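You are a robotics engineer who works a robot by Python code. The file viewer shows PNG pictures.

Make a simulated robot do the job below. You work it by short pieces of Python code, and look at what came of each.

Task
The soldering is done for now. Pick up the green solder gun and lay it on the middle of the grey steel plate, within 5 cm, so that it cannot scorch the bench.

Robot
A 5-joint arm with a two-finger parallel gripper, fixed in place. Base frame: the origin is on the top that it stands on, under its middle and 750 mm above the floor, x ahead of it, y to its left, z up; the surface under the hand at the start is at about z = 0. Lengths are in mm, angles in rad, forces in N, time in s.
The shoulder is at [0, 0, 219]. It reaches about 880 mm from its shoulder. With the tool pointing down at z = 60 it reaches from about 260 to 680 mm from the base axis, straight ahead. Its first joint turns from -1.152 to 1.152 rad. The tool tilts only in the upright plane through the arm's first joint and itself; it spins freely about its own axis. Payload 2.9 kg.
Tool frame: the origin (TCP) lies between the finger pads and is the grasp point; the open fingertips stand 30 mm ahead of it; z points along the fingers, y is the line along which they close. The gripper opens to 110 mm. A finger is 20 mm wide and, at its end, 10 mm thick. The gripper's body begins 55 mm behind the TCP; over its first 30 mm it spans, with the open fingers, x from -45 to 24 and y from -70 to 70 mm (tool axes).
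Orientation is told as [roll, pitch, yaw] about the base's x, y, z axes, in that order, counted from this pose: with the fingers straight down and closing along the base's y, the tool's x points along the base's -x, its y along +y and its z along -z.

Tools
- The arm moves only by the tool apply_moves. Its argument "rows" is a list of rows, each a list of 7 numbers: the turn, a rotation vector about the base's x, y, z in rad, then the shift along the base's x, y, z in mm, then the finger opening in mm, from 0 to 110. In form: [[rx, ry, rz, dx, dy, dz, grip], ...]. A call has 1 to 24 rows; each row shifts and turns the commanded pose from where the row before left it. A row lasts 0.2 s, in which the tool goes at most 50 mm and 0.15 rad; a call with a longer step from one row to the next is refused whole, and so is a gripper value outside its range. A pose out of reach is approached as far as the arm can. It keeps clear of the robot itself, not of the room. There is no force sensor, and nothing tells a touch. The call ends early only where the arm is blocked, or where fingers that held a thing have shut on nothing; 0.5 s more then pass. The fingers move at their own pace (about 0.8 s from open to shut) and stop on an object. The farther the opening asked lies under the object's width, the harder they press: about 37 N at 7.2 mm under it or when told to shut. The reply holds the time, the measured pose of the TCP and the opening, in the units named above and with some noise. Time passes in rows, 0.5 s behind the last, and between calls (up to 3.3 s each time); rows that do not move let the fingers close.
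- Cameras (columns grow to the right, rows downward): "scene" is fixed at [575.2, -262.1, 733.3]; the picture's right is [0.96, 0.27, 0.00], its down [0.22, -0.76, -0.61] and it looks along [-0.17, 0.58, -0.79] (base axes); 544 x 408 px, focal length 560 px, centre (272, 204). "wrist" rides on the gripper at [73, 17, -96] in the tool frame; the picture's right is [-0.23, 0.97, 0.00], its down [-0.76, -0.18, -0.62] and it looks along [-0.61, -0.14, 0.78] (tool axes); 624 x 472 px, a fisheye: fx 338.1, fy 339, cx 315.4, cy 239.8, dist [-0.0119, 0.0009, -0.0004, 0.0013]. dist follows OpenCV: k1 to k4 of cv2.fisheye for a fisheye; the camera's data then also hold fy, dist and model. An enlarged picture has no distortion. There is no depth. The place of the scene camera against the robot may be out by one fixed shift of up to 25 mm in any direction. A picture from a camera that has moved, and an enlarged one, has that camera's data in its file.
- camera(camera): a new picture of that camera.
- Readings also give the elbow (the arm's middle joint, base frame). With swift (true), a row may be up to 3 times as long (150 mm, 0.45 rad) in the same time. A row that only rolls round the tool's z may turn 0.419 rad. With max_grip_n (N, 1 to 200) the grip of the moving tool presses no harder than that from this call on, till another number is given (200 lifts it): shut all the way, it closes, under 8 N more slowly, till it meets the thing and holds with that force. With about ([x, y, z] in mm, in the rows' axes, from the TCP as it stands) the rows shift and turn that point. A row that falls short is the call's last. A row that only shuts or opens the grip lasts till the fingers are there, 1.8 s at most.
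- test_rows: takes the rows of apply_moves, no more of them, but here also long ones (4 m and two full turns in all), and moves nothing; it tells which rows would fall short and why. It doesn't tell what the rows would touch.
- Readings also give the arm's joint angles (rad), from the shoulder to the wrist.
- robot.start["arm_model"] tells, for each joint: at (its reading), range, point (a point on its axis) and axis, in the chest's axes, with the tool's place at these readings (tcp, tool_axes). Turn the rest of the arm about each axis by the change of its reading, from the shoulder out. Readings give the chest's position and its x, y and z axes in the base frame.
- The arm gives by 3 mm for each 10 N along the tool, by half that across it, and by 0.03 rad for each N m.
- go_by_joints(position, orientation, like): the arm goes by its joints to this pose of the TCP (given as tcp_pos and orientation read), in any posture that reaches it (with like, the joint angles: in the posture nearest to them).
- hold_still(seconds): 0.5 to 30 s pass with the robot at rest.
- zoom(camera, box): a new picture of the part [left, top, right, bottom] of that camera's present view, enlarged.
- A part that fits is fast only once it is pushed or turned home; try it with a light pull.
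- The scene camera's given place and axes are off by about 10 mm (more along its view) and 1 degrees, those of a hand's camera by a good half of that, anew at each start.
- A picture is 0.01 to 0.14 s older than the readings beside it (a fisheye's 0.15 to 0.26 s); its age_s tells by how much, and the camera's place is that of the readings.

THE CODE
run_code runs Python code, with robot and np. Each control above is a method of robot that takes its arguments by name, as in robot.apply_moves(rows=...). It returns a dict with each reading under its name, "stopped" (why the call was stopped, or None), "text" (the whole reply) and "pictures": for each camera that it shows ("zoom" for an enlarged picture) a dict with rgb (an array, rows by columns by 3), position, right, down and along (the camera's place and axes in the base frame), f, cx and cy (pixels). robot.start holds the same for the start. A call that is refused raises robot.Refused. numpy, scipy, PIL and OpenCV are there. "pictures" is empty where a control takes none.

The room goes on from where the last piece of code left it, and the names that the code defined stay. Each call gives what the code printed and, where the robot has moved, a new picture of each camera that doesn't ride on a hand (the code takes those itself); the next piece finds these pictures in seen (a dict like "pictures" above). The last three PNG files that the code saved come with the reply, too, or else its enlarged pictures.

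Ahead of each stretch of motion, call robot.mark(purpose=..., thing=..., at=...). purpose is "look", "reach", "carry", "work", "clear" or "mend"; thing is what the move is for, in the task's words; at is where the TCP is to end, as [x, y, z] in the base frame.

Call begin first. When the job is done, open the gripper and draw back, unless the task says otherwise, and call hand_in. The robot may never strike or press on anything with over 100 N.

Request:
begin()

```text
The code runs in /workdir/runs/start0.
t: 0.0
tcp_pos: [422.3, 278.2, 248.9]
orientation: [0.001, 0.0, -0.002]
width: 110.0
joint angles: [-0.583, 0.44, 0.0, 1.408, 0.0, 1.295, 0.583]
elbow: [145.6, 96.3, 513.2]
chest position: [0.3, 0.6, 219.5]
chest axes: [[1.0, 0.0, 0.0], [0.0, 1.0, 0.0], [0.0, 0.0, 1.0]]
at 0 s; pictures: scene
```

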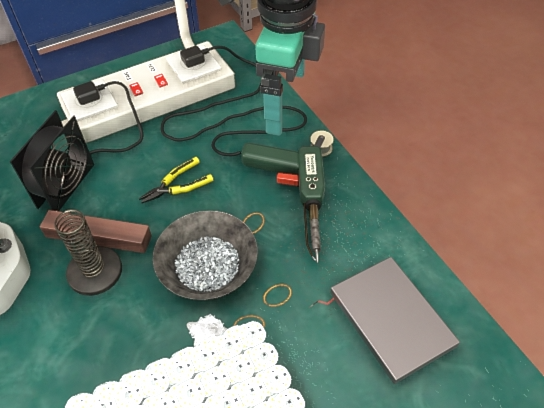

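```python
from PIL import Image
print(robot.start.keys())
print(robot.start['arm_model'])
def save(p,name):
    Image.fromarray(p['rgb']).save(name)
def info(p):
    print({k:v for k,v in p.items() if k!='rgb'})
s0=robot.camera(camera='scene')['pictures']['scene']; info(s0)
w0=robot.camera(camera='wrist')['pictures']['wrist']; info(w0)
z0=robot.zoom(camera='scene',box=[200,110,400,280])['pictures']['zoom']; info(z0)
zs=robot.zoom(camera='scene',box=[0,0,544,408])['pictures']['zoom']; info(zs)
save(w0,'w0.png'); save(z0,'z0.png'); save(zs,'zs.png')
```

```text
dict_keys(['stopped', 'text', 't', 'tcp_pos', 'orientation', 'width', 'joint angles', 'elbow', 'chest position', 'chest axes', 'pictures', 'arm_model'])
{'at': [-0.58259, 0.43947, 0.0, 1.40778, 0.0, 1.29451, 0.58242], 'range': [[-1.11701, 1.11701], [-1.46608, 2.05949], [0.0, 0.0], [0.03491, 2.56563], [0.0, 0.0], [-1.8675, 2.16421], [-3.00197, 3.00197]], 'point': [[0.0, 0.0, -119.0], [0.0, 0.0, 0.0], [36.2, 23.9, 92.3], [142.8, 94.1, 295.3], [236.8, 156.0, 293.6], [422.6, 278.4, 230.5], [422.6, 278.4, 164.5]], 'axis': [[0.0, 0.0, -1.0], [-0.5501, 0.8351, 0.0], [0.0, 0.0, 0.0], [-0.5501, 0.8351, 0.0], [0.0, 0.0, 0.0], [-0.5501, 0.8351, 0.0], [-0.0001, -0.0001, -1.0]], 'slides': [False, False, False, False, False, False, False], 'tcp': [422.5, 278.4, 29.5], 'tool_axes': [[-1.0, -0.0001, 0.0001], [-0.0001, 1.0, -0.0001], [-0.0001, -0.0001, -1.0]]}
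{'position': array([ 575.2, -262.1,  733.3]), 'right': array([0.9617, 0.2741, 0.    ]), 'down': array([ 0.2179, -0.7645, -0.6067]), 'along': array([-0.1663,  0.5835, -0.7949]), 'f': 560.5, 'cx': 272.0, 'cy': 204.0, 'age_s': 0.078}
{'position': array([347.9, 296.7, 344.6]), 'right': array([ 2.273e-01,  9.738e-01, -8.000e-04]), 'down': array([ 0.761 , -0.1772,  0.6241]), 'along': array([ 0.6076, -0.1425, -0.7814]), 'f': 338.1, 'cx': 315.4, 'cy': 239.8, 'fy': 339.0, 'dist': array([-0.0119,  0.0009, -0.0004,  0.0013]), 'model': 'fisheye', 'age_s': 0.188}
{'position': array([ 575.2, -262.1,  733.3]), 'right': array([0.9617, 0.2741, 0.    ]), 'down': array([ 0.2179, -0.7645, -0.6067]), 'along': array([-0.1663,  0.5835, -0.7949]), 'f': 1345.2, 'cx': 204.8, 'cy': 225.6, 'age_s': 0.078}
{'position': array([ 575.2, -262.1,  733.3]), 'right': array([0.9617, 0.2741, 0.    ]), 'down': array([ 0.2179, -0.7645, -0.6067]), 'along': array([-0.1663,  0.5835, -0.7949]), 'f': 560.5, 'cx': 272.0, 'cy': 204.0, 'age_s': 0.078}
at 0 s; pictures: w0.png, z0.png, zs.png
```

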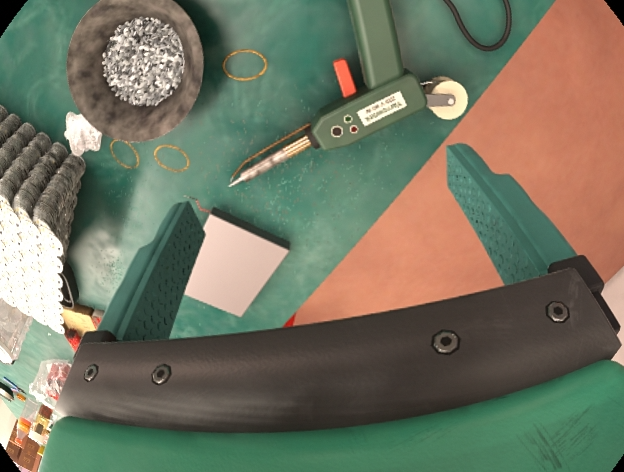

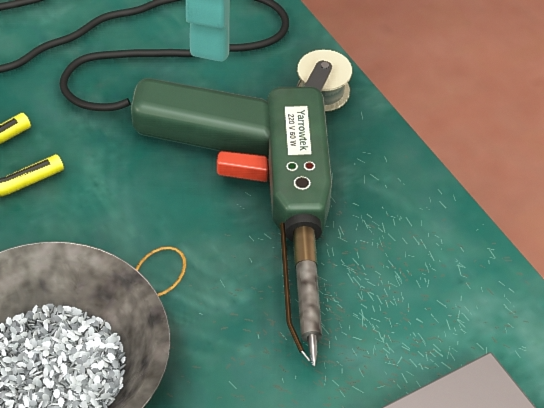

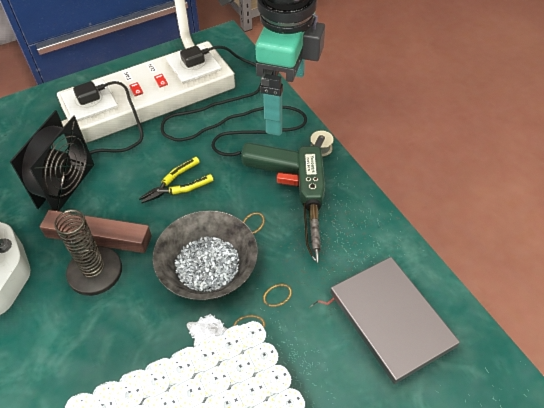

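```python
z1=robot.zoom(camera='scene',box=[300,240,480,390])['pictures']['zoom']; info(z1)
z2=robot.zoom(camera='scene',box=[140,20,340,170])['pictures']['zoom']; info(z2)
zw1=robot.zoom(camera='wrist',box=[210,0,490,210])['pictures']['zoom']; info(zw1)
save(z1,'z1.png'); save(z2,'z2.png'); save(zw1,'zw1.png')
```

```text
{'position': array([ 575.2, -262.1,  733.3]), 'right': array([0.9617, 0.2741, 0.    ]), 'down': array([ 0.2179, -0.7645, -0.6067]), 'along': array([-0.1663,  0.5835, -0.7949]), 'f': 1524.5, 'cx': -49.0, 'cy': -97.9, 'age_s': 0.078}
{'position': array([ 575.2, -262.1,  733.3]), 'right': array([0.9617, 0.2741, 0.    ]), 'down': array([ 0.2179, -0.7645, -0.6067]), 'along': array([-0.1663,  0.5835, -0.7949]), 'f': 1524.5, 'cx': 359.0, 'cy': 500.5, 'age_s': 0.078}
{'position': array([347.9, 296.7, 344.6]), 'right': array([ 2.273e-01,  9.738e-01, -8.000e-04]), 'down': array([ 0.761 , -0.1772,  0.6241]), 'along': array([ 0.6076, -0.1425, -0.7814]), 'f': 559.3, 'cx': 222.3, 'cy': 611.6, 'age_s': 0.188}
at 0 s; pictures: z1.png, z2.png, zw1.png
```

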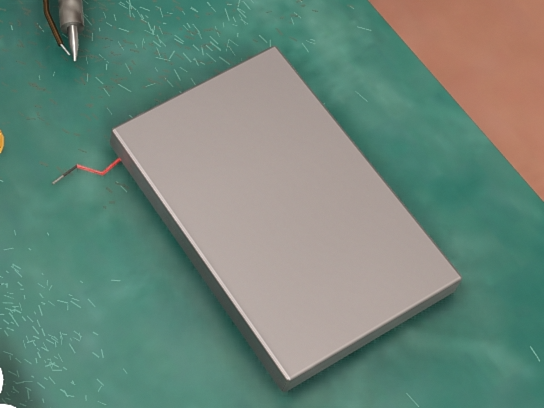

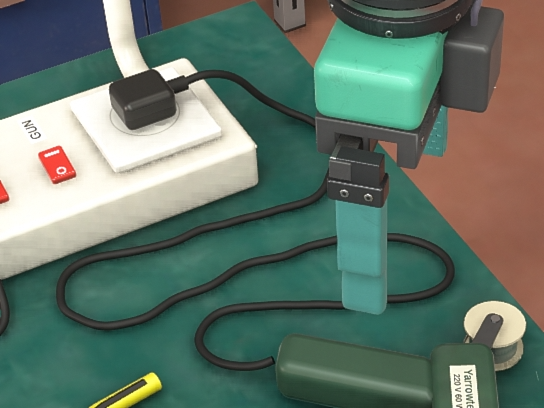

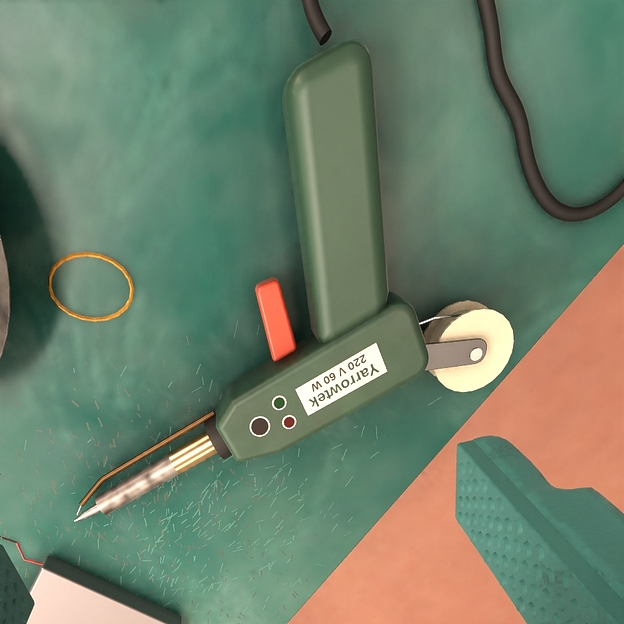

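```python
zw2=robot.zoom(camera='wrist',box=[150,180,330,330])['pictures']['zoom']; info(zw2)
z3=robot.zoom(camera='scene',box=[230,120,350,210])['pictures']['zoom']; info(z3)
z4=robot.zoom(camera='scene',box=[220,30,360,145])['pictures']['zoom']; info(z4)
save(zw2,'zw2.png'); save(z3,'z3.png'); save(z4,'z4.png')
```

```text
{'position': array([347.9, 296.7, 344.6]), 'right': array([ 2.273e-01,  9.738e-01, -8.000e-04]), 'down': array([ 0.761 , -0.1772,  0.6241]), 'along': array([ 0.6076, -0.1425, -0.7814]), 'f': 1050.9, 'cx': 577.4, 'cy': 257.1, 'age_s': 0.188}
{'position': array([ 575.2, -262.1,  733.3]), 'right': array([0.9617, 0.2741, 0.    ]), 'down': array([ 0.2179, -0.7645, -0.6067]), 'along': array([-0.1663,  0.5835, -0.7949]), 'f': 2540.9, 'cx': 190.4, 'cy': 380.8, 'age_s': 0.078}
{'position': array([ 575.2, -262.1,  733.3]), 'right': array([0.9617, 0.2741, 0.    ]), 'down': array([ 0.2179, -0.7645, -0.6067]), 'along': array([-0.1663,  0.5835, -0.7949]), 'f': 1988.5, 'cx': 208.1, 'cy': 617.3, 'age_s': 0.078}
at 0 s; pictures: zw2.png, z3.png, z4.png
```

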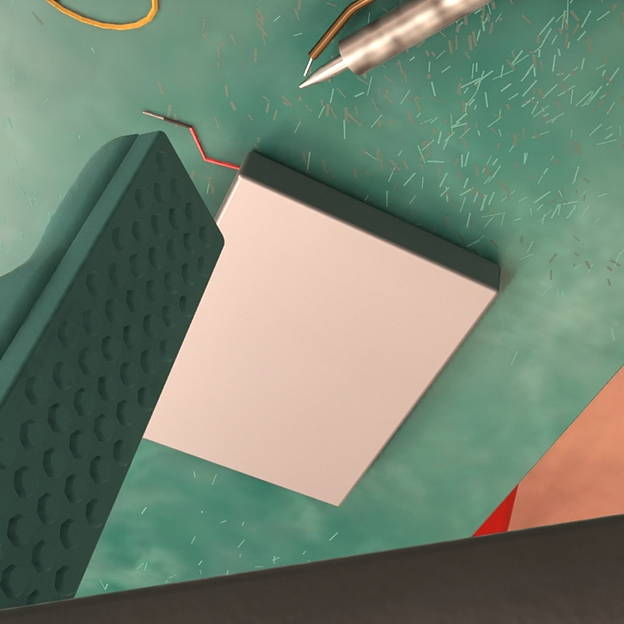

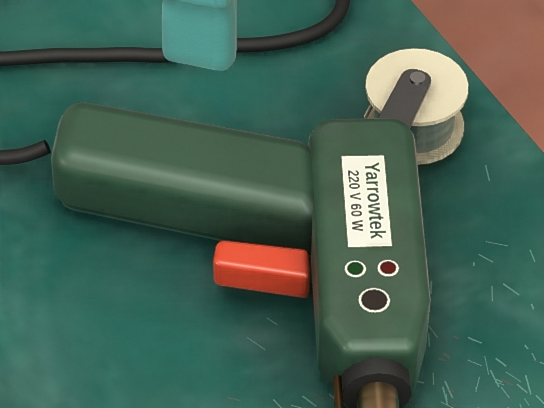

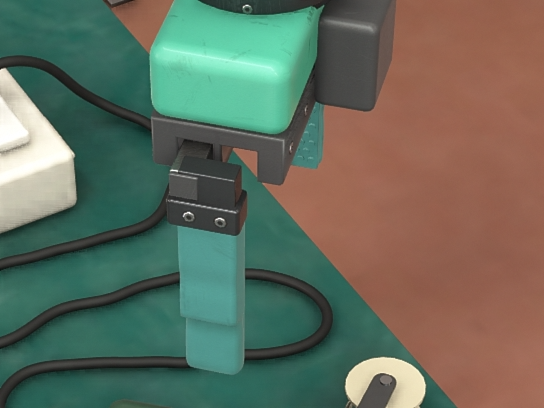

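```python
import cv2
def ray(p,uv):
    u,v=uv
    if p.get('model')=='fisheye':
        K=np.array([[p['f'],0,p['cx']],[0,p['fy'],p['cy']],[0,0,1.]])
        xy=cv2.fisheye.undistortPoints(np.array([[[u,v]]],float),K,np.array(p['dist'],float))[0,0]
    else:
        xy=[(u-p['cx'])/p['f'],(v-p['cy'])/p['f']]
    d=xy[0]*np.array(p['right'])+xy[1]*np.array(p['down'])+np.array(p['along'])
    return np.array(p['position'],float),d/np.linalg.norm(d)
def onz(p,uv,z):
    o,d=ray(p,uv); return o+d*(z-o[2])/d[2]
def proj(p,P):
    q=np.array(P,float)-p['position']; c=np.array([q@p['right'],q@p['down'],q@p['along']])
    if p.get('model')=='fisheye':
        r=np.hypot(c[0],c[1]); th=np.arctan2(r,c[2]); k=p['dist']
        td=th*(1+k[0]*th**2+k[1]*th**4+k[2]*th**6+k[3]*th**8)
        return np.array([p['cx']+p['f']*td*c[0]/r,p['cy']+p['fy']*td*c[1]/r])
    return np.array([p['cx']+p['f']*c[0]/c[2],p['cy']+p['f']*c[1]/c[2]])
def tri(obs):
    A=np.zeros((3,3));b=np.zeros(3);rs=[]
    for p,uv in obs:
        o,d=ray(p,uv);M=np.eye(3)-np.outer(d,d);A+=M;b+=M@o;rs.append((o,M))
    P=np.linalg.solve(A,b)
    return P,[round(float(np.linalg.norm(M@(P-o))),1) for o,M in rs]
np.set_printoptions(precision=3,suppress=True)
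pts={
'big':[(z3,(374,300)),(zw1,(260,426))],
'green':[(z3,(355,269)),(zw1,(279,402.5))],
'red':[(z3,(388,268)),(zw1,(289,422))],
'spool':[(z3,(417,77)),(zw1,(477,354.5))],
'tip':[(z1,(75,62)),(zw2,(300,87))],
'lab1':[(z3,(341.5,156)),(zw1,(377,343))],
'lab2':[(z3,(384.5,155.5)),(zw1,(387,371))],
'lab3':[(z3,(392,246)),(zw1,(307,416))],
'lab4':[(z3,(347.5,247)),(zw1,(296,389))],
'pA':[(z1,(113,130)),(zw2,(240,175))],
'pB':[(z1,(275,47)),(zw2,(498,292))],
'pC':[(z1,(461,279)),(zw2,(339,506))],
'wire':[(z1,(53,184)),(zw2,(143,112))],
'wire2':[(z1,(77,166)),(zw2,(191,127))],
'wire3':[(z1,(103,174)),(zw2,(206,159))],
'cord':[(z3,(48,147)),(zw1,(325,38))],
}
for k,o in pts.items(): print(k,*tri(o))
for x in (-10,10):
  for y in (-65,-55,55,65): print(x,y,proj(z4,[422.3+x,278.2+y,248.9-30]),proj(w0,[422.3+x,278.2+y,248.9-30]))
```

```text
big [473.732 296.106  34.091] [10.3, 10.3]
green [463.632 308.828  33.228] [10.4, 10.4]
red [475.338 312.523  33.042] [10.1, 10.1]
spool [464.592 418.606  21.356] [8.7, 8.7]
tip [512.381 165.844  23.953] [10.6, 10.6]
lab1 [445.815 364.357  28.69 ] [9.9, 9.9]
lab2 [461.395 369.209  27.899] [9.9, 9.9]
lab3 [474.384 323.016  32.757] [10.1, 10.1]
lab4 [458.655 319.023  32.283] [10.2, 10.2]
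pA [541.224 130.274  24.839] [10.4, 10.4]
pB [618.095 206.03   21.633] [8.3, 8.3]
pC [725.86   95.511  27.042] [7.3, 7.3]
wire [516.294  99.481   9.822] [11.1, 11.1]
wire2 [526.365 113.312   9.066] [10.8, 10.8]
wire3 [540.766 112.362   8.962] [10.7, 10.7]
cord [330.565 350.537  19.905] [13.2, 13.2]
-10 -65 [134.558 375.398] [174.236 208.664]
-10 -55 [142.734 356.222] [191.959 204.05 ]
-10 55 [224.628 164.141] [435.466 153.828]
-10 65 [231.412 148.228] [457.238 150.517]
10 -65 [188.083 386.47 ] [191.547 240.952]
10 -55 [195.86  367.115] [208.719 237.352]
10 55 [273.731 173.318] [437.213 193.713]
10 65 [280.18 157.27] [457.575 190.21 ]
at 0 s; pictures: none, as the robot has not moved
```

```python
zf1=robot.zoom(camera='wrist',box=[420,120,520,220])['pictures']['zoom']; info(zf1)
zf2=robot.zoom(camera='scene',box=[240,60,345,140])['pictures']['zoom']; info(zf2)
zf3=robot.zoom(camera='scene',box=[130,190,350,408])['pictures']['zoom']; info(zf3)
save(zf1,'zf1.png'); save(zf2,'zf2.png'); save(zf3,'zf3.png')
```

```text
{'position': array([347.9, 296.7, 344.6]), 'right': array([ 0.227,  0.974, -0.001]), 'down': array([ 0.761, -0.177,  0.624]), 'along': array([ 0.608, -0.142, -0.781]), 'f': 1506.7, 'cx': -482.8, 'cy': 680.4, 'age_s': 0.188}
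{'position': array([ 575.2, -262.1,  733.3]), 'right': array([0.962, 0.274, 0.   ]), 'down': array([ 0.218, -0.764, -0.607]), 'along': array([-0.166,  0.584, -0.795]), 'f': 2858.5, 'cx': 167.4, 'cy': 734.4, 'age_s': 0.078}
{'position': array([ 575.2, -262.1,  733.3]), 'right': array([0.962, 0.274, 0.   ]), 'down': array([ 0.218, -0.764, -0.607]), 'along': array([-0.166,  0.584, -0.795]), 'f': 1049.0, 'cx': 331.9, 'cy': 26.2, 'age_s': 0.078}
at 0 s; pictures: zf1.png, zf2.png, zf3.png
```

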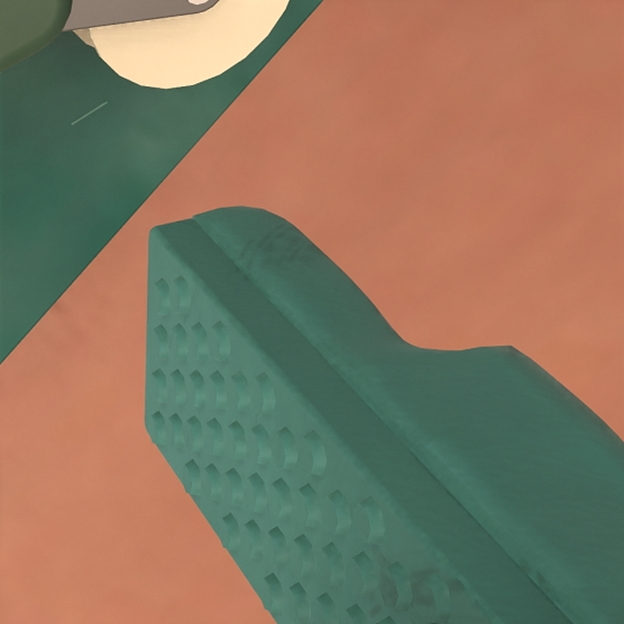

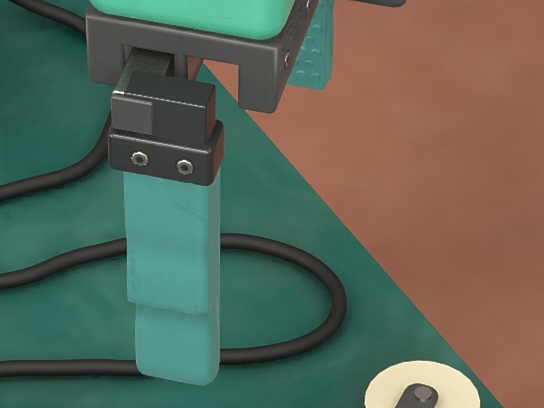

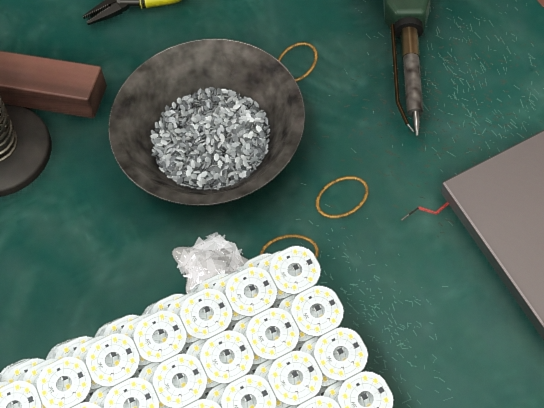

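```python
from scipy.spatial.transform import Rotation as Rot
from scipy.optimize import least_squares
R0=np.diag([-1.,1,-1])
def toolR(o): return Rot.from_euler('xyz',o).as_matrix()@R0
T0=(np.array([422.4,278.3,248.9]),toolR([0,0,0]))
def is_scene(p): return np.allclose(p['position'],[575.2,-262.1,733.3])
def corr(p,x):
    c=x[:6] if is_scene(p) else x[6:12]
    Rc=np.array([p['right'],p['down'],p['along']]).T
    q=dict(p); q['position']=p['position']+Rc@c[:3]
    R2=Rc@Rot.from_rotvec(c[3:6]).as_matrix()
    q['right'],q['down'],q['along']=R2.T
    return q
def tp(T,v): return T[0]+T[1]@np.array(v,float)
known=[(zf1,(150,229),tp(T0,[10,55,30])),(zf1,(145,429),tp(T0,[-10,55,30])),
(zw2,(163,130),tp(T0,[10,-55,30])),(zw2,(225,242),tp(T0,[-10,-55,30])),
(zf2,(325,90),tp(T0,[-10,55,30])),(zf2,(174,381),tp(T0,[0,-63,30]))]
pts['band1']=[(zf3,(342.5,197.5)),(w0,(171.5,158.5))]
pts['band2']=[(s0,(253.5,223.5)),(zw1,(91.5,286.5))]
zpri={'wire':(1,1.5),'wire2':(1,1.5),'wire3':(1,1.5),'band1':(1,1.5),'band2':(1,2.5)}
same=[['pA','pB','pC'],['big','green','red','lab1','lab2','lab3','lab4']]
def fit():
    names=list(pts)
    def res(x):
        r=list(x[:3]/[18,18,22])+list(x[3:6]/0.014)+list(x[6:9]/[4,4,7])+list(x[9:12]/0.008)
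        P=dict(zip(names,x[12:].reshape(-1,3)))
        for p,uv,Q in known:
            q=corr(p,x); d=np.linalg.norm(Q-q['position'])
            r+=list((proj(q,Q)-uv)/(p['f']/d*(1.0 if is_scene(p) else 0.6)))
        for k in names:
            for p,uv in pts[k]:
                q=corr(p,x); d=np.linalg.norm(P[k]-q['position'])
                r+=list((proj(q,P[k])-uv)/(p['f']/d*0.8))
            if k in zpri: r.append((P[k][2]-zpri[k][0])/zpri[k][1])
        for g in same:
            m=np.mean([P[k][2] for k in g]); r+=[(P[k][2]-m)/1.0 for k in g]
        return np.array(r)
    x0=np.r_[np.zeros(12),np.concatenate([tri(pts[k])[0] for k in names])]
    s=least_squares(res,x0,x_scale=np.r_[[1]*3,[.002]*3,[1]*3,[.002]*3,np.ones(3*len(names))])
    C=np.linalg.inv(s.jac.T@s.jac); sd=np.sqrt(np.diag(C))
    print('cost',s.cost,len(s.fun),'x',s.x[:12])
    for i,k in enumerate(names): print(k,s.x[12+3*i:15+3*i].round(1),sd[12+3*i:15+3*i].round(1))
    return s.x[:12],dict(zip(names,s.x[12:].reshape(-1,3)))
X,P=fit()
```

```text
cost 4.902447490602044 111 x [-12.97    1.034 -24.655  -0.006  -0.007   0.004  -1.881   1.377   8.705
   0.002   0.001   0.006]
big [466.7 288.9  36.7] [1.3 1.2 1.5]
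green [456.7 301.1  36.7] [1.3 1.2 1.5]
red [468.2 304.7  36.8] [1.3 1.2 1.5]
spool [456.8 403.2  34.7] [1.4 1.5 2.5]
tip [506.6 160.2  18.8] [1.5 1.6 1.3]
lab1 [438.9 353.6  36.8] [1.3 1.2 1.7]
lab2 [454.  358.   36.6] [1.3 1.2 1.7]
lab3 [467.2 314.8  37. ] [1.3 1.2 1.6]
lab4 [451.7 310.8  36.6] [1.3 1.1 1.6]
pA [536.  124.4  18.2] [1.6 1.8 1.3]
pB [612.3 200.6  18.1] [1.7 1.8 1.4]
pC [723.9  89.2  18.1] [2.3 2.4 1.5]
wire [511.2  92.7   1.4] [1.7 1.9 1. ]
wire2 [521.3 106.8   1.2] [1.7 1.9 1. ]
wire3 [535.8 105.9   1.2] [1.7 1.9 1. ]
cord [324.1 344.3  17.6] [1.2 1.3 2.6]
band1 [460.7  99.2   1.2] [1.6 1.8 1. ]
band2 [386.6 215.8  -0. ] [1.4 1.4 1.4]
at 0 s; pictures: none, as the robot has not moved
```

```python
from PIL import ImageDraw
def projv(p,Pts):
    q=Pts-p['position']; c=np.stack([q@p['right'],q@p['down'],q@p['along']],-1)
    if p.get('model')=='fisheye':
        r=np.hypot(c[...,0],c[...,1])+1e-9; th=np.arctan2(r,c[...,2]); k=p['dist']
        td=th*(1+k[0]*th**2+k[1]*th**4+k[2]*th**6+k[3]*th**8)
        return p['cx']+p['f']*td*c[...,0]/r,p['cy']+p['fy']*td*c[...,1]/r
    return p['cx']+p['f']*c[...,0]/c[...,2],p['cy']+p['f']*c[...,1]/c[...,2]
def ortho(p,z,x0,x1,y0,y1,s,name,step=50,marks=()):
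    q=corr(p,X)
    xs=x0+np.arange(int((x1-x0)*s))/s; ys=y1-np.arange(int((y1-y0)*s))/s
    G=np.stack(list(np.meshgrid(xs,ys))+[np.full((len(ys),len(xs)),z)],-1)
    u,v=projv(q,G)
    im=Image.fromarray(cv2.remap(np.ascontiguousarray(p['rgb']),u.astype('f4'),v.astype('f4'),cv2.INTER_CUBIC))
    d=ImageDraw.Draw(im,'RGBA')
    for x in range(int(np.ceil(x0/step))*step,x1,step):
        d.line([((x-x0)*s,0),((x-x0)*s,im.height)],fill=(255,255,255,70)); d.text(((x-x0)*s+2,2),str(x),fill=(255,255,0))
    for y in range(int(np.ceil(y0/step))*step,y1,step):
        d.line([(0,(y1-y)*s),(im.width,(y1-y)*s)],fill=(255,255,255,70)); d.text((2,(y1-y)*s+2),str(y),fill=(255,255,0))
    for m in marks:
        m=np.atleast_2d(m); L=[((a[0]-x0)*s,(y1-a[1])*s) for a in m]
        if len(L)==1: d.ellipse([L[0][0]-3,L[0][1]-3,L[0][0]+3,L[0][1]+3],fill=(255,0,255))
        else: d.line(L+[L[0]],fill=(0,255,255),width=1)
    im.save(name)
ortho(s0,18,0,800,-100,650,1.25,'o1.png')
ortho(zw1,20,300,560,140,440,3,'o2.png',step=20)
ortho(z0,20,300,560,140,440,3,'o3.png',step=20)
pl=np.array([onz(corr(z1,X),uv,18.1) for uv in [(113,130),(275,47),(461,279),(289,380)]]); print(pl,pl.mean(0),np.linalg.norm(pl-np.roll(pl,1,0),axis=1))
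```

```text
[[536.046 124.528  18.1  ]
 [612.299 200.542  18.1  ]
 [723.872  89.193  18.1  ]
 [647.787  13.706  18.1  ]] [630.001 106.992  18.1  ] [157.377 107.669 157.63  107.179]
at 0 s; pictures: o1.png, o2.png, o3.png
```

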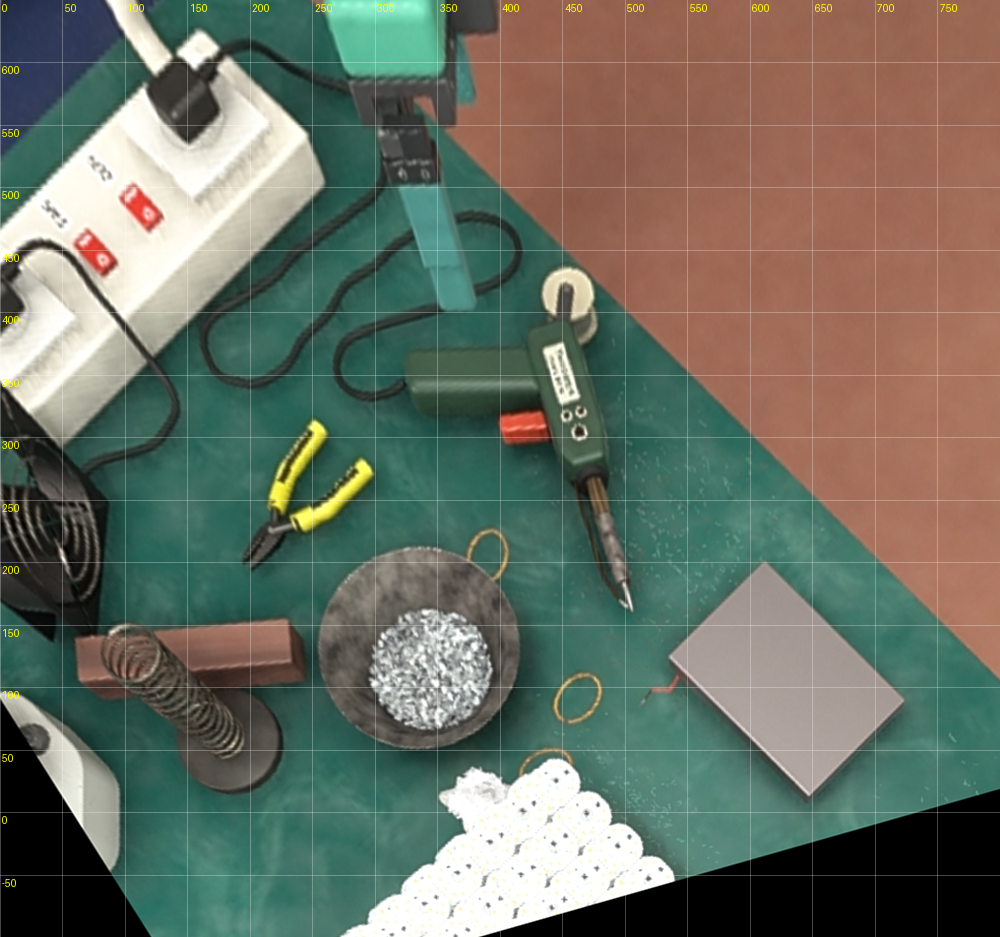

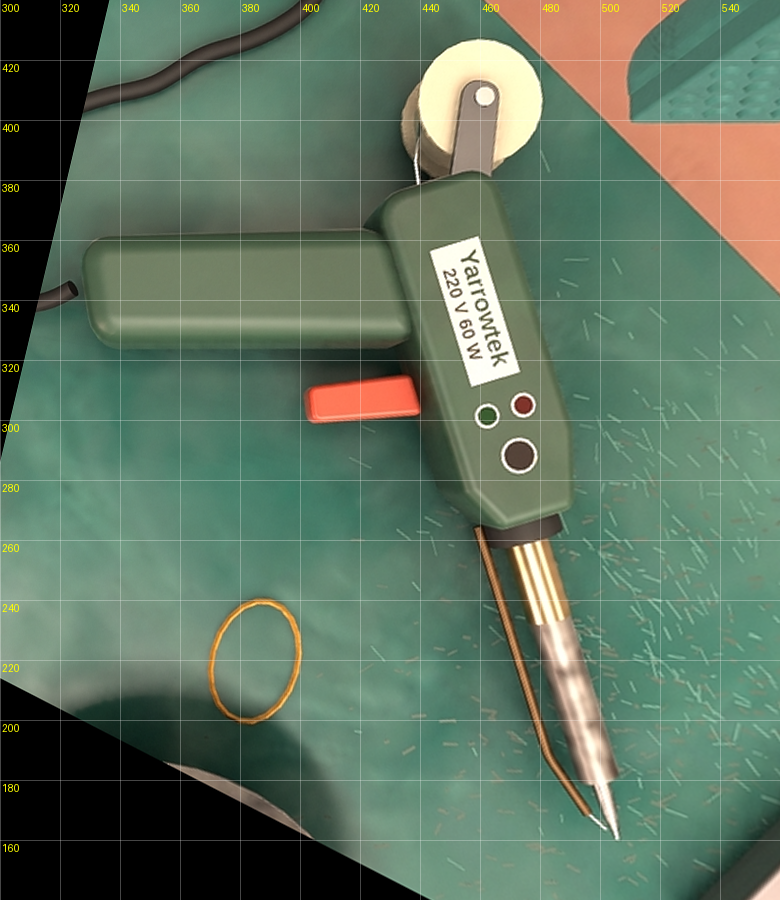

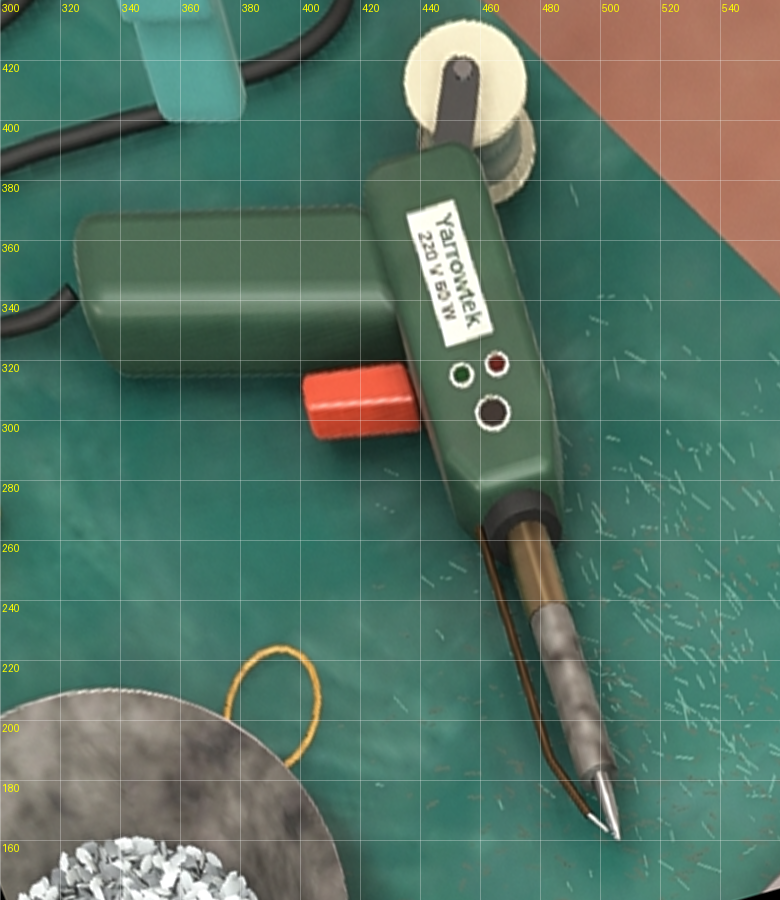

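```python
def ease(n):
    t=np.linspace(0,1,n+1); return 3*t**2-2*t**3
def bez(ctrl,s):
    c=[np.array(a,float) for a in ctrl]
    tt=np.linspace(0,1,400)[:,None]
    L=[np.tile(a,(400,1)) for a in c]
    while len(L)>1: L=[(1-tt)*a+tt*b for a,b in zip(L[:-1],L[1:])]
    C=L[0]; d=np.r_[0,np.cumsum(np.linalg.norm(np.diff(C,axis=0),axis=1))]; d/=d[-1]
    return np.stack([np.interp(s,d,C[:,i]) for i in range(3)],1)
def mkrows(ctrl,n,g0,g1,rot=(0,0,0)):
    s=ease(n); Q=bez(ctrl,s)
    return [[*map(float,np.array(rot)*(s[i+1]-s[i])),*map(float,Q[i+1]-Q[i]),float(g0+(g1-g0)*(i+1)/n)] for i in range(n)]
cmd=np.array([422.4,278.3,248.9])
pre=np.array([386,343.5,100.])
rows=mkrows([cmd,[386,343.5,175],pre],7,110,70,rot=(0,0,0.02))
print(np.array(rows)); print(robot.test_rows(rows=rows)['text'])
robot.mark(purpose='reach',thing='green solder gun',at=[386,343.5,34])
r=robot.apply_moves(rows=rows); print(r['text']); cmd=pre.copy()
w1=robot.camera(camera='wrist')['pictures']['wrist']; info(w1); save(w1,'w1.png')
zw3=robot.zoom(camera='wrist',box=[170,110,470,350])['pictures']['zoom']; info(zw3); save(zw3,'zw3.png')
z5=robot.zoom(camera='scene',box=[220,90,350,200])['pictures']['zoom']; info(z5); save(z5,'z5.png')
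```

```text
[[  0.      0.      0.001  -3.245   5.813  -6.745 104.286]
 [  0.      0.      0.003  -7.973  14.281 -18.154  98.571]
 [  0.      0.      0.004  -9.739  17.444 -26.765  92.857]
 [  0.      0.      0.004  -8.497  15.22  -31.92   87.143]
 [  0.      0.      0.004  -5.11    9.152 -31.678  81.429]
 [  0.      0.      0.003  -1.691   3.03  -24.167  75.714]
 [  0.      0.      0.001  -0.145   0.26   -9.471  70.   ]]
every row is in reach
t: 1.9
tcp_pos: [386.2, 346.8, 99.5]
orientation: [-0.002, 0.005, 0.019]
width: 69.6
joint angles: [-0.73, 0.635, 0.0, 1.557, 0.0, 0.953, 0.709]
elbow: [168.2, 150.5, 476.1]
joints allow a turn about the tool's z of: [2.269, -3.665]
chest position: [0.3, 0.6, 219.5]
chest axes: [[1.0, 0.0, 0.0], [0.0, 1.0, 0.0], [0.0, 0.0, 1.0]]
{'position': array([312.6, 363.3, 196.8]), 'right': array([ 0.208,  0.978, -0.003]), 'down': array([ 0.767, -0.161,  0.622]), 'along': array([ 0.608, -0.132, -0.783]), 'f': 338.1, 'cx': 315.4, 'cy': 239.8, 'fy': 339.0, 'dist': array([-0.012,  0.001, -0.   ,  0.001]), 'model': 'fisheye', 'age_s': 0.197}
{'position': array([312.6, 363.3, 196.8]), 'right': array([ 0.208,  0.978, -0.003]), 'down': array([ 0.767, -0.161,  0.622]), 'along': array([ 0.608, -0.132, -0.783]), 'f': 617.8, 'cx': 300.6, 'cy': 334.2, 'age_s': 0.197}
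{'position': array([ 575.2, -262.1,  733.3]), 'right': array([0.962, 0.274, 0.   ]), 'down': array([ 0.218, -0.764, -0.607]), 'along': array([-0.166,  0.584, -0.795]), 'f': 2078.9, 'cx': 223.8, 'cy': 422.8, 'age_s': 0.086}
at 2 s; pictures: scene, w1.png, zw3.png, z5.png
```

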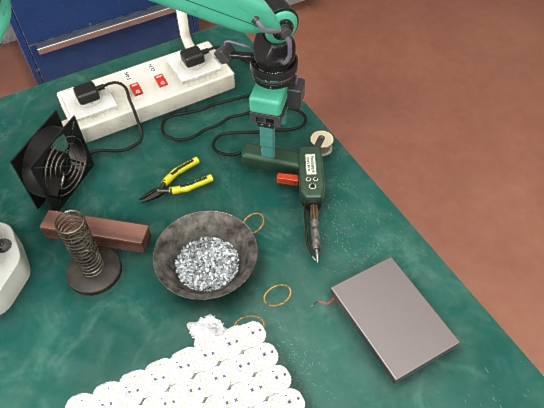

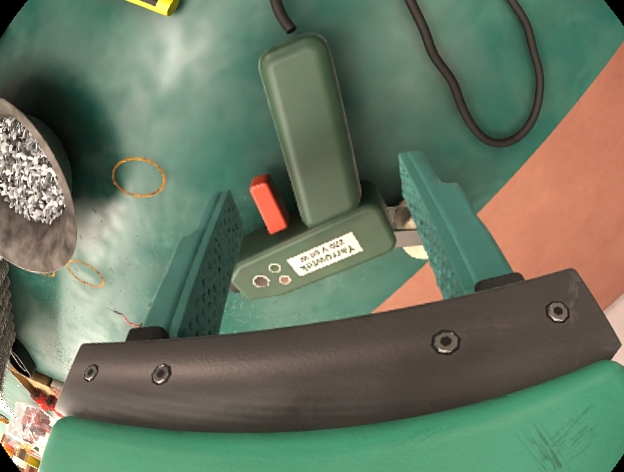

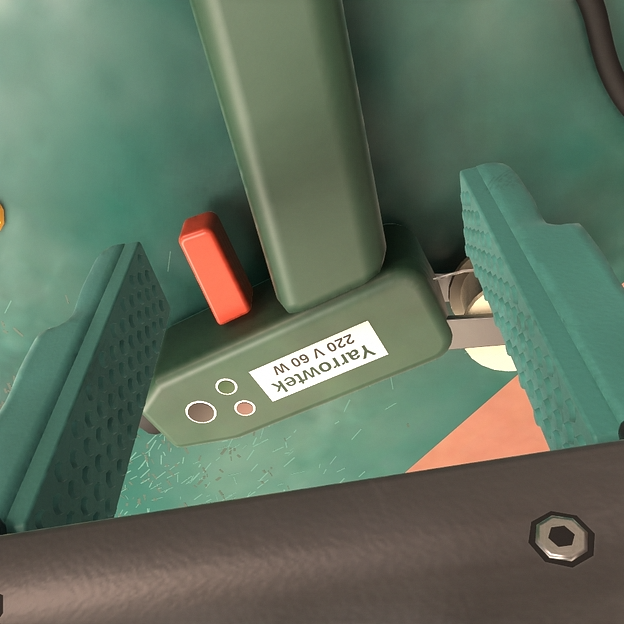

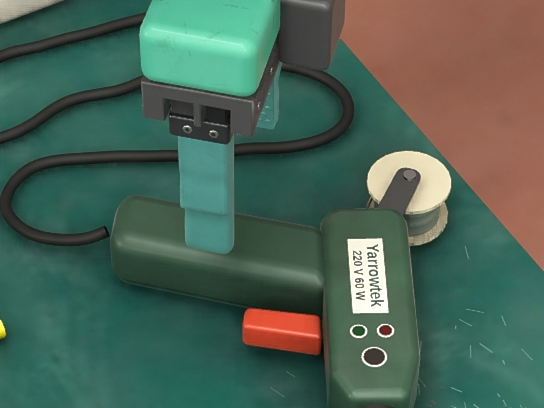

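```python
for i in range(3):
    rr=robot.camera(camera='wrist'); print(rr.get('t'),rr.get('tcp_pos'),rr.get('orientation'),rr['pictures']['wrist']['position'])
for k,uv in {'big':(201,412),'green':(226.5,386.5),'red':(244.5,408.5),'lab1':(367.5,321),'lab2':(388.5,354),'lab3':(272,402),'lab4':(249,371.5)}.items():
    print(k,proj(corr(zw3,X),P[k]),uv); pts[k].append((zw3,uv))
pts['band2'].append((w1,(139,177.5))); pts['cord'].append((w1,(291.5,30)))
T1=(np.array(r['tcp_pos']),toolR(r['orientation']))
known+= [(zw3,(460,170),tp(T1,[10,34.9,30])),(zw3,(140,241),tp(T1,[10,-34.9,30])),(zw3,(171,312),tp(T1,[-10,-34.9,30])),(z5,(275,129),tp(T1,[-10,34.9,30])),(z5,(207,252),tp(T1,[0,-43,30]))]
X,P=fit()
def fingers(c,yaw,w):
    Rz=Rot.from_euler('z',yaw).as_matrix()[:2,:2]
    return [np.array([[-10,s*w/2],[10,s*w/2],[10,s*(w/2+14)],[-10,s*(w/2+14)]])@Rz.T+c for s in (1,-1)]
ortho(w1,26,310,490,260,420,4,'o4.png',step=20,marks=fingers(np.array([386,344.]),0.02,70))
ortho(z5,26,310,490,260,420,4,'o5.png',step=20,marks=fingers(np.array([386,344.]),0.02,70))
```

```text
None None None [312.6 363.3 196.8]
None None None [312.6 363.3 196.8]
None None None [312.6 363.3 196.8]
big [192.554 417.872] (201, 412)
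green [217.258 392.525] (226.5, 386.5)
red [236.397 414.199] (244.5, 408.5)
lab1 [360.505 326.939] (367.5, 321)
lab2 [380.747 359.958] (388.5, 354)
lab3 [263.383 408.327] (272, 402)
lab4 [240.61  377.506] (249, 371.5)
cost 29.794768224103642 139 x [-13.894   0.058 -18.422  -0.006  -0.006   0.005  -3.454   1.454   7.948
   0.006   0.011   0.012]
big [466.2 292.   34.2] [0.8 0.7 0.8]
green [456.1 304.3  34.2] [0.8 0.7 0.9]
red [467.7 307.8  34.3] [0.8 0.7 0.9]
spool [456.5 407.1  32.3] [0.9 1.1 1.8]
tip [505.5 163.   17.6] [1.1 1.1 1.3]
lab1 [438.4 356.8  34.4] [0.7 0.6 0.9]
lab2 [453.6 361.4  34.2] [0.8 0.6 0.9]
lab3 [466.7 318.   34.4] [0.8 0.7 0.9]
lab4 [451.1 313.9  34.2] [0.8 0.6 0.9]
pA [534.8 127.4  16.7] [1.3 1.2 1.1]
pB [611.2 203.4  16.7] [1.3 1.3 1.2]
pC [722.1  92.5  16.4] [1.8 1.8 1.2]
wire [509.9  96.    0.3] [1.3 1.2 1. ]
wire2 [520.  110.1   0.2] [1.3 1.2 1. ]
wire3 [534.5 109.2   0.1] [1.3 1.3 1. ]
cord [322.8 347.8  15. ] [0.6 0.6 1.7]
band1 [459.6 102.5   0.3] [1.3 1.2 1. ]
band2 [385.8 219.2  -2.4] [0.8 0.8 1. ]
at 2 s; pictures: o4.png, o5.png
```

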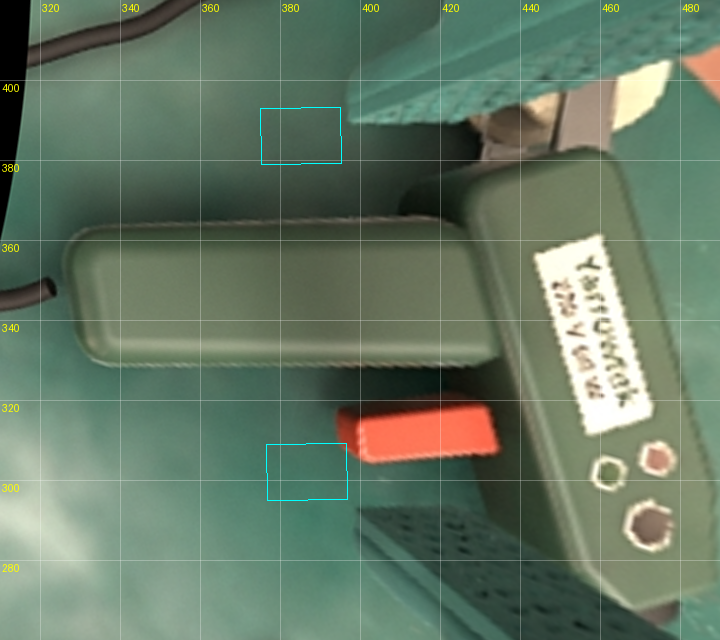

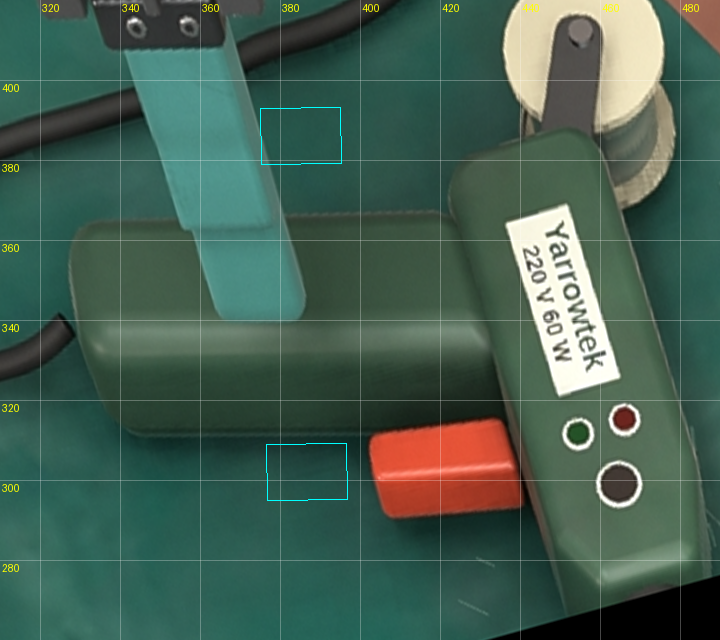

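```python
gp=np.array([384,343.5,34.5])
rows=mkrows([cmd,[384,343.5,75],gp],4,70,70)
robot.mark(purpose='reach',thing='green solder gun',at=gp.tolist())
r=robot.apply_moves(rows=rows); print(r['text']); cmd=gp.copy()
w2=robot.camera(camera='wrist')['pictures']['wrist']; info(w2); save(w2,'w2.png')
z6=robot.zoom(camera='scene',box=[220,110,350,220])['pictures']['zoom']; save(z6,'z6.png')
ortho(w2,24,330,490,280,420,4,'o6.png',step=20,marks=fingers(np.array(r['tcp_pos'][:2]),0.02,70))
```

```text
t: 3.3
tcp_pos: [384.2, 344.5, 33.7]
orientation: [-0.002, 0.003, 0.019]
width: 69.6
joint angles: [-0.731, 0.744, 0.0, 1.592, 0.0, 0.81, 0.712]
elbow: [186.2, 168.3, 449.0]
joints allow a turn about the tool's z of: [2.269, -3.665]
chest position: [0.3, 0.6, 219.5]
chest axes: [[1.0, 0.0, 0.0], [0.0, 1.0, 0.0], [0.0, 0.0, 1.0]]
{'position': array([311.4, 361.4, 130.2]), 'right': array([ 0.21 ,  0.978, -0.002]), 'down': array([ 0.766, -0.163,  0.622]), 'along': array([ 0.608, -0.132, -0.783]), 'f': 338.1, 'cx': 315.4, 'cy': 239.8, 'fy': 339.0, 'dist': array([-0.012,  0.001, -0.   ,  0.001]), 'model': 'fisheye', 'age_s': 0.185}
at 3 s; pictures: scene, w2.png, z6.png, o6.png
```

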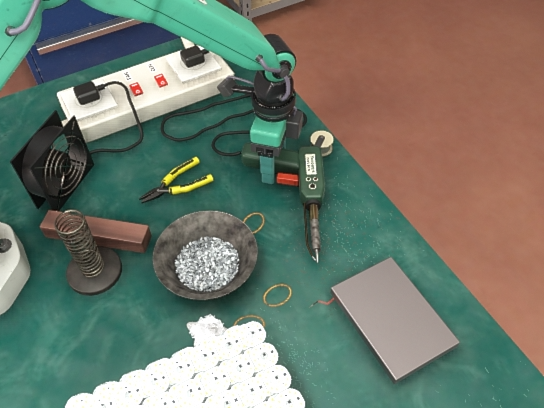

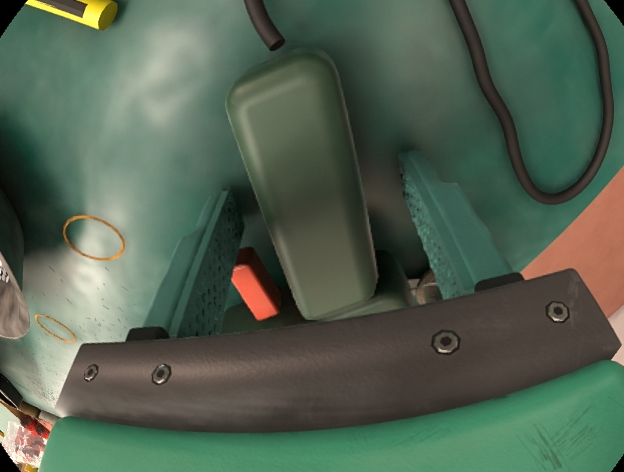

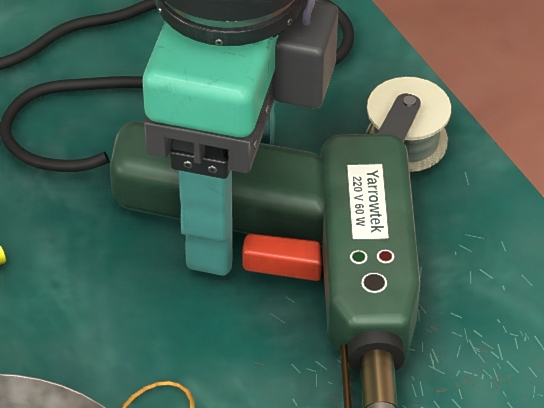

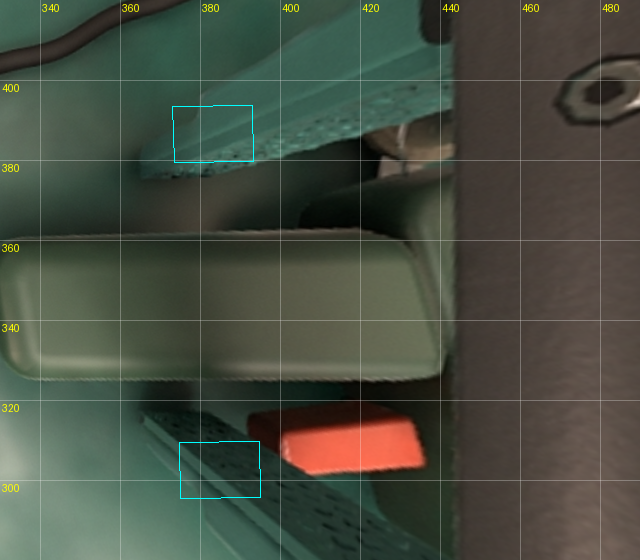

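```python
robot.mark(purpose='reach',thing='green solder gun',at=gp.tolist())
r=robot.apply_moves(rows=[[0,0,0,0,0,0,0]]); print(r['text'])
rg=r
w3=robot.camera(camera='wrist')['pictures']['wrist']; save(w3,'w3.png')
z7a=robot.zoom(camera='scene',box=[200,110,400,280])['pictures']['zoom']
if 25<r['width']<42:
    up=np.array([394,333,95.])
    robot.mark(purpose='carry',thing='green solder gun',at=[578,140,52])
    r=robot.apply_moves(rows=mkrows([cmd,[384,343.5,80],up],4,0,0)); print(r['text']); cmd=up.copy()
    w4=robot.camera(camera='wrist')['pictures']['wrist']; save(w4,'w4.png')
    z7=robot.zoom(camera='scene',box=[200,110,400,280])['pictures']['zoom']; save(z7,'z7.png')
```

```text
t: 4.1
tcp_pos: [384.2, 344.3, 33.5]
orientation: [-0.002, 0.003, 0.019]
width: 37.2
joint angles: [-0.731, 0.744, 0.0, 1.592, 0.0, 0.81, 0.71]
elbow: [186.2, 168.3, 449.0]
joints allow a turn about the tool's z of: [2.269, -3.665]
chest position: [0.3, 0.6, 219.5]
chest axes: [[1.0, 0.0, 0.0], [0.0, 1.0, 0.0], [0.0, 0.0, 1.0]]
t: 5.6
tcp_pos: [394.4, 333.6, 94.9]
orientation: [0.0, -0.001, 0.019]
width: 37.2
joint angles: [-0.702, 0.637, 0.0, 1.573, 0.0, 0.932, 0.681]
elbow: [169.3, 145.1, 474.7]
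joints allow a turn about the tool's z of: [2.269, -3.665]
chest position: [0.3, 0.6, 219.5]
chest axes: [[1.0, 0.0, 0.0], [0.0, 1.0, 0.0], [0.0, 0.0, 1.0]]
at 6 s; pictures: scene, w3.png, w4.png, z7.png
```

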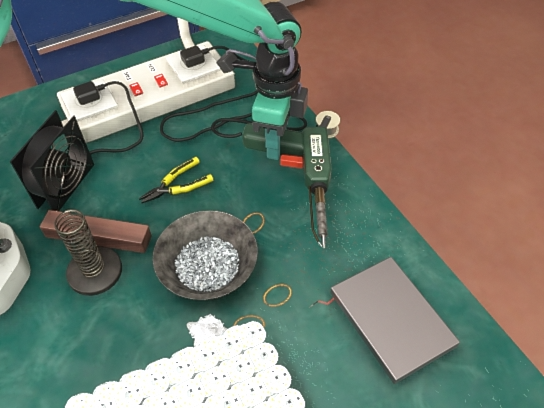

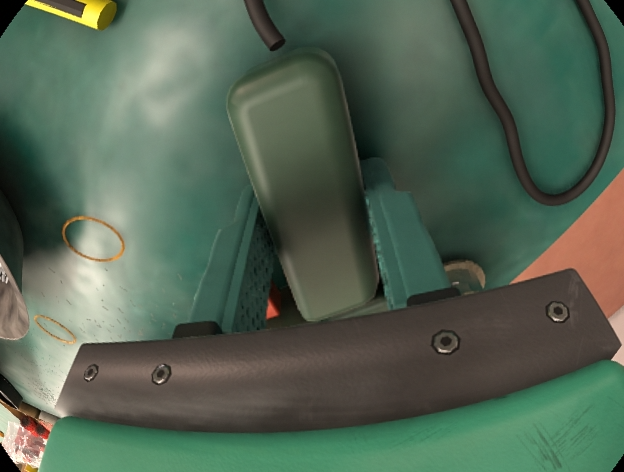

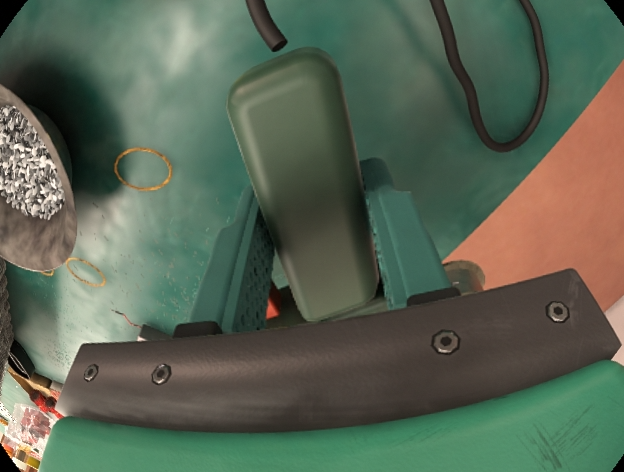

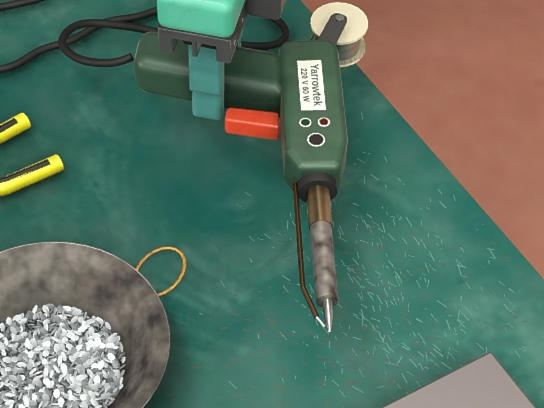

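```python
pl=np.array([onz(corr(z1,X),uv,16.6) for uv in [(113,130),(275,47),(461,279),(289,380)]]); print(pl.mean(0))
tgt=np.array([577.5,140,50.])
rows=mkrows([cmd,[490,232,112],[577.5,140,108],[577.5,140,100],tgt],13,0,0)
print(cmd+np.cumsum(np.array(rows)[:,3:6],0)); t=robot.test_rows(rows=rows)['text']; print(t)
assert 'every row is in reach' in t
robot.mark(purpose='carry',thing='green solder gun',at=tgt.tolist())
r=robot.apply_moves(rows=rows); print(r['text']); cmd=tgt.copy()
w5=robot.camera(camera='wrist')['pictures']['wrist']; save(w5,'w5.png')
z8=robot.zoom(camera='scene',box=[270,210,534,408])['pictures']['zoom']; save(z8,'z8.png')
```

```text
[628.439 110.085  16.6  ]
[[397.476 329.343  95.606]
 [407.159 319.156  97.196]
 [421.939 303.607  99.358]
 [440.702 283.871 101.659]
 [462.324 261.126 103.7  ]
 [485.676 236.565 105.109]
 [509.615 211.388 105.478]
 [532.969 186.828 104.198]
 [554.42  164.27   99.936]
 [571.307 146.512  88.601]
 [577.054 140.469  69.205]
 [577.494 140.007  55.081]
 [577.5   140.     50.   ]]
every row is in reach
t: 8.6
tcp_pos: [576.0, 140.3, 51.2]
orientation: [0.0, -0.003, 0.019]
width: 37.2
joint angles: [-0.239, 0.915, 0.0, 1.197, 0.0, 1.028, 0.22]
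elbow: [275.7, 69.2, 400.4]
joints allow a turn about the tool's z of: [2.793, -3.142]
chest position: [0.3, 0.6, 219.5]
chest axes: [[1.0, 0.0, 0.0], [0.0, 1.0, 0.0], [0.0, 0.0, 1.0]]
at 9 s; pictures: scene, w5.png, z8.png
```

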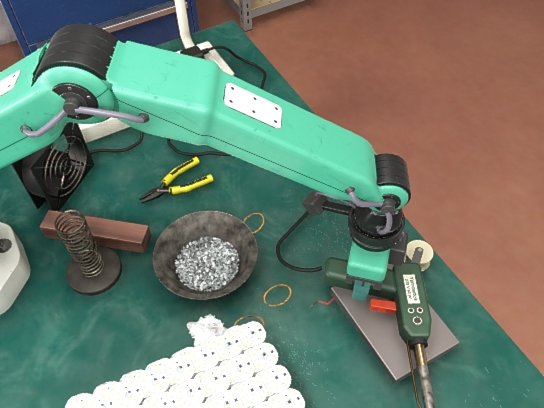

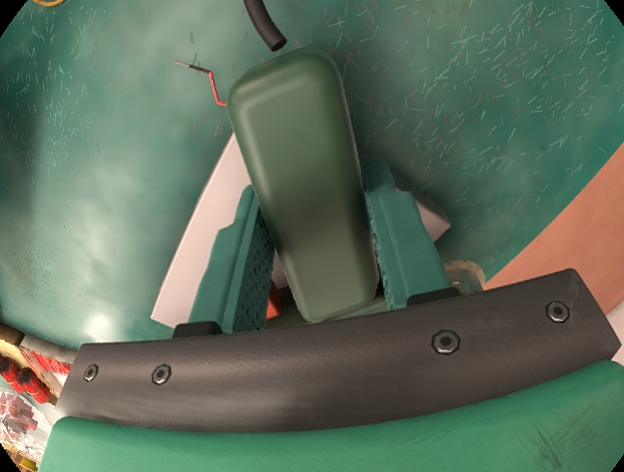

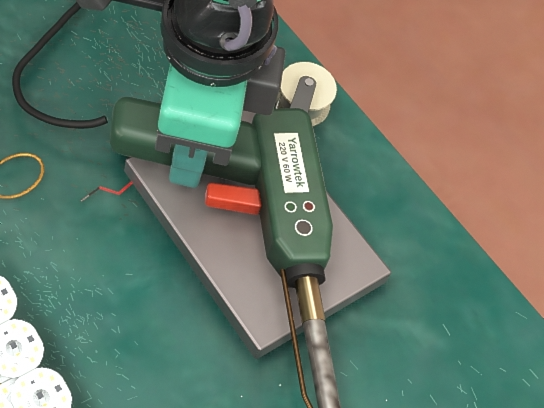

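```python
z9=robot.zoom(camera='scene',box=[370,325,460,393])['pictures']['zoom']; save(z9,'z9.png'); info(z9)
q=corr(z9,X)
for z in (16.6,8,0.6): print(z,proj(q,[pl[3][0],pl[3][1],z]))
ortho(z8,34,480,760,-40,240,3,'o7.png',step=20,marks=[pl[:,:2],pl.mean(0)[:2]])
```

```text
{'position': array([ 575.2, -262.1,  733.3]), 'right': array([0.962, 0.274, 0.   ]), 'down': array([ 0.218, -0.764, -0.607]), 'along': array([-0.166,  0.584, -0.795]), 'f': 3362.9, 'cx': -586.0, 'cy': -726.0, 'age_s': 0.085}
16.6 [159.637 328.067]
8 [153.071 341.702]
0.6 [147.517 353.235]
at 9 s; pictures: z9.png, o7.png
```

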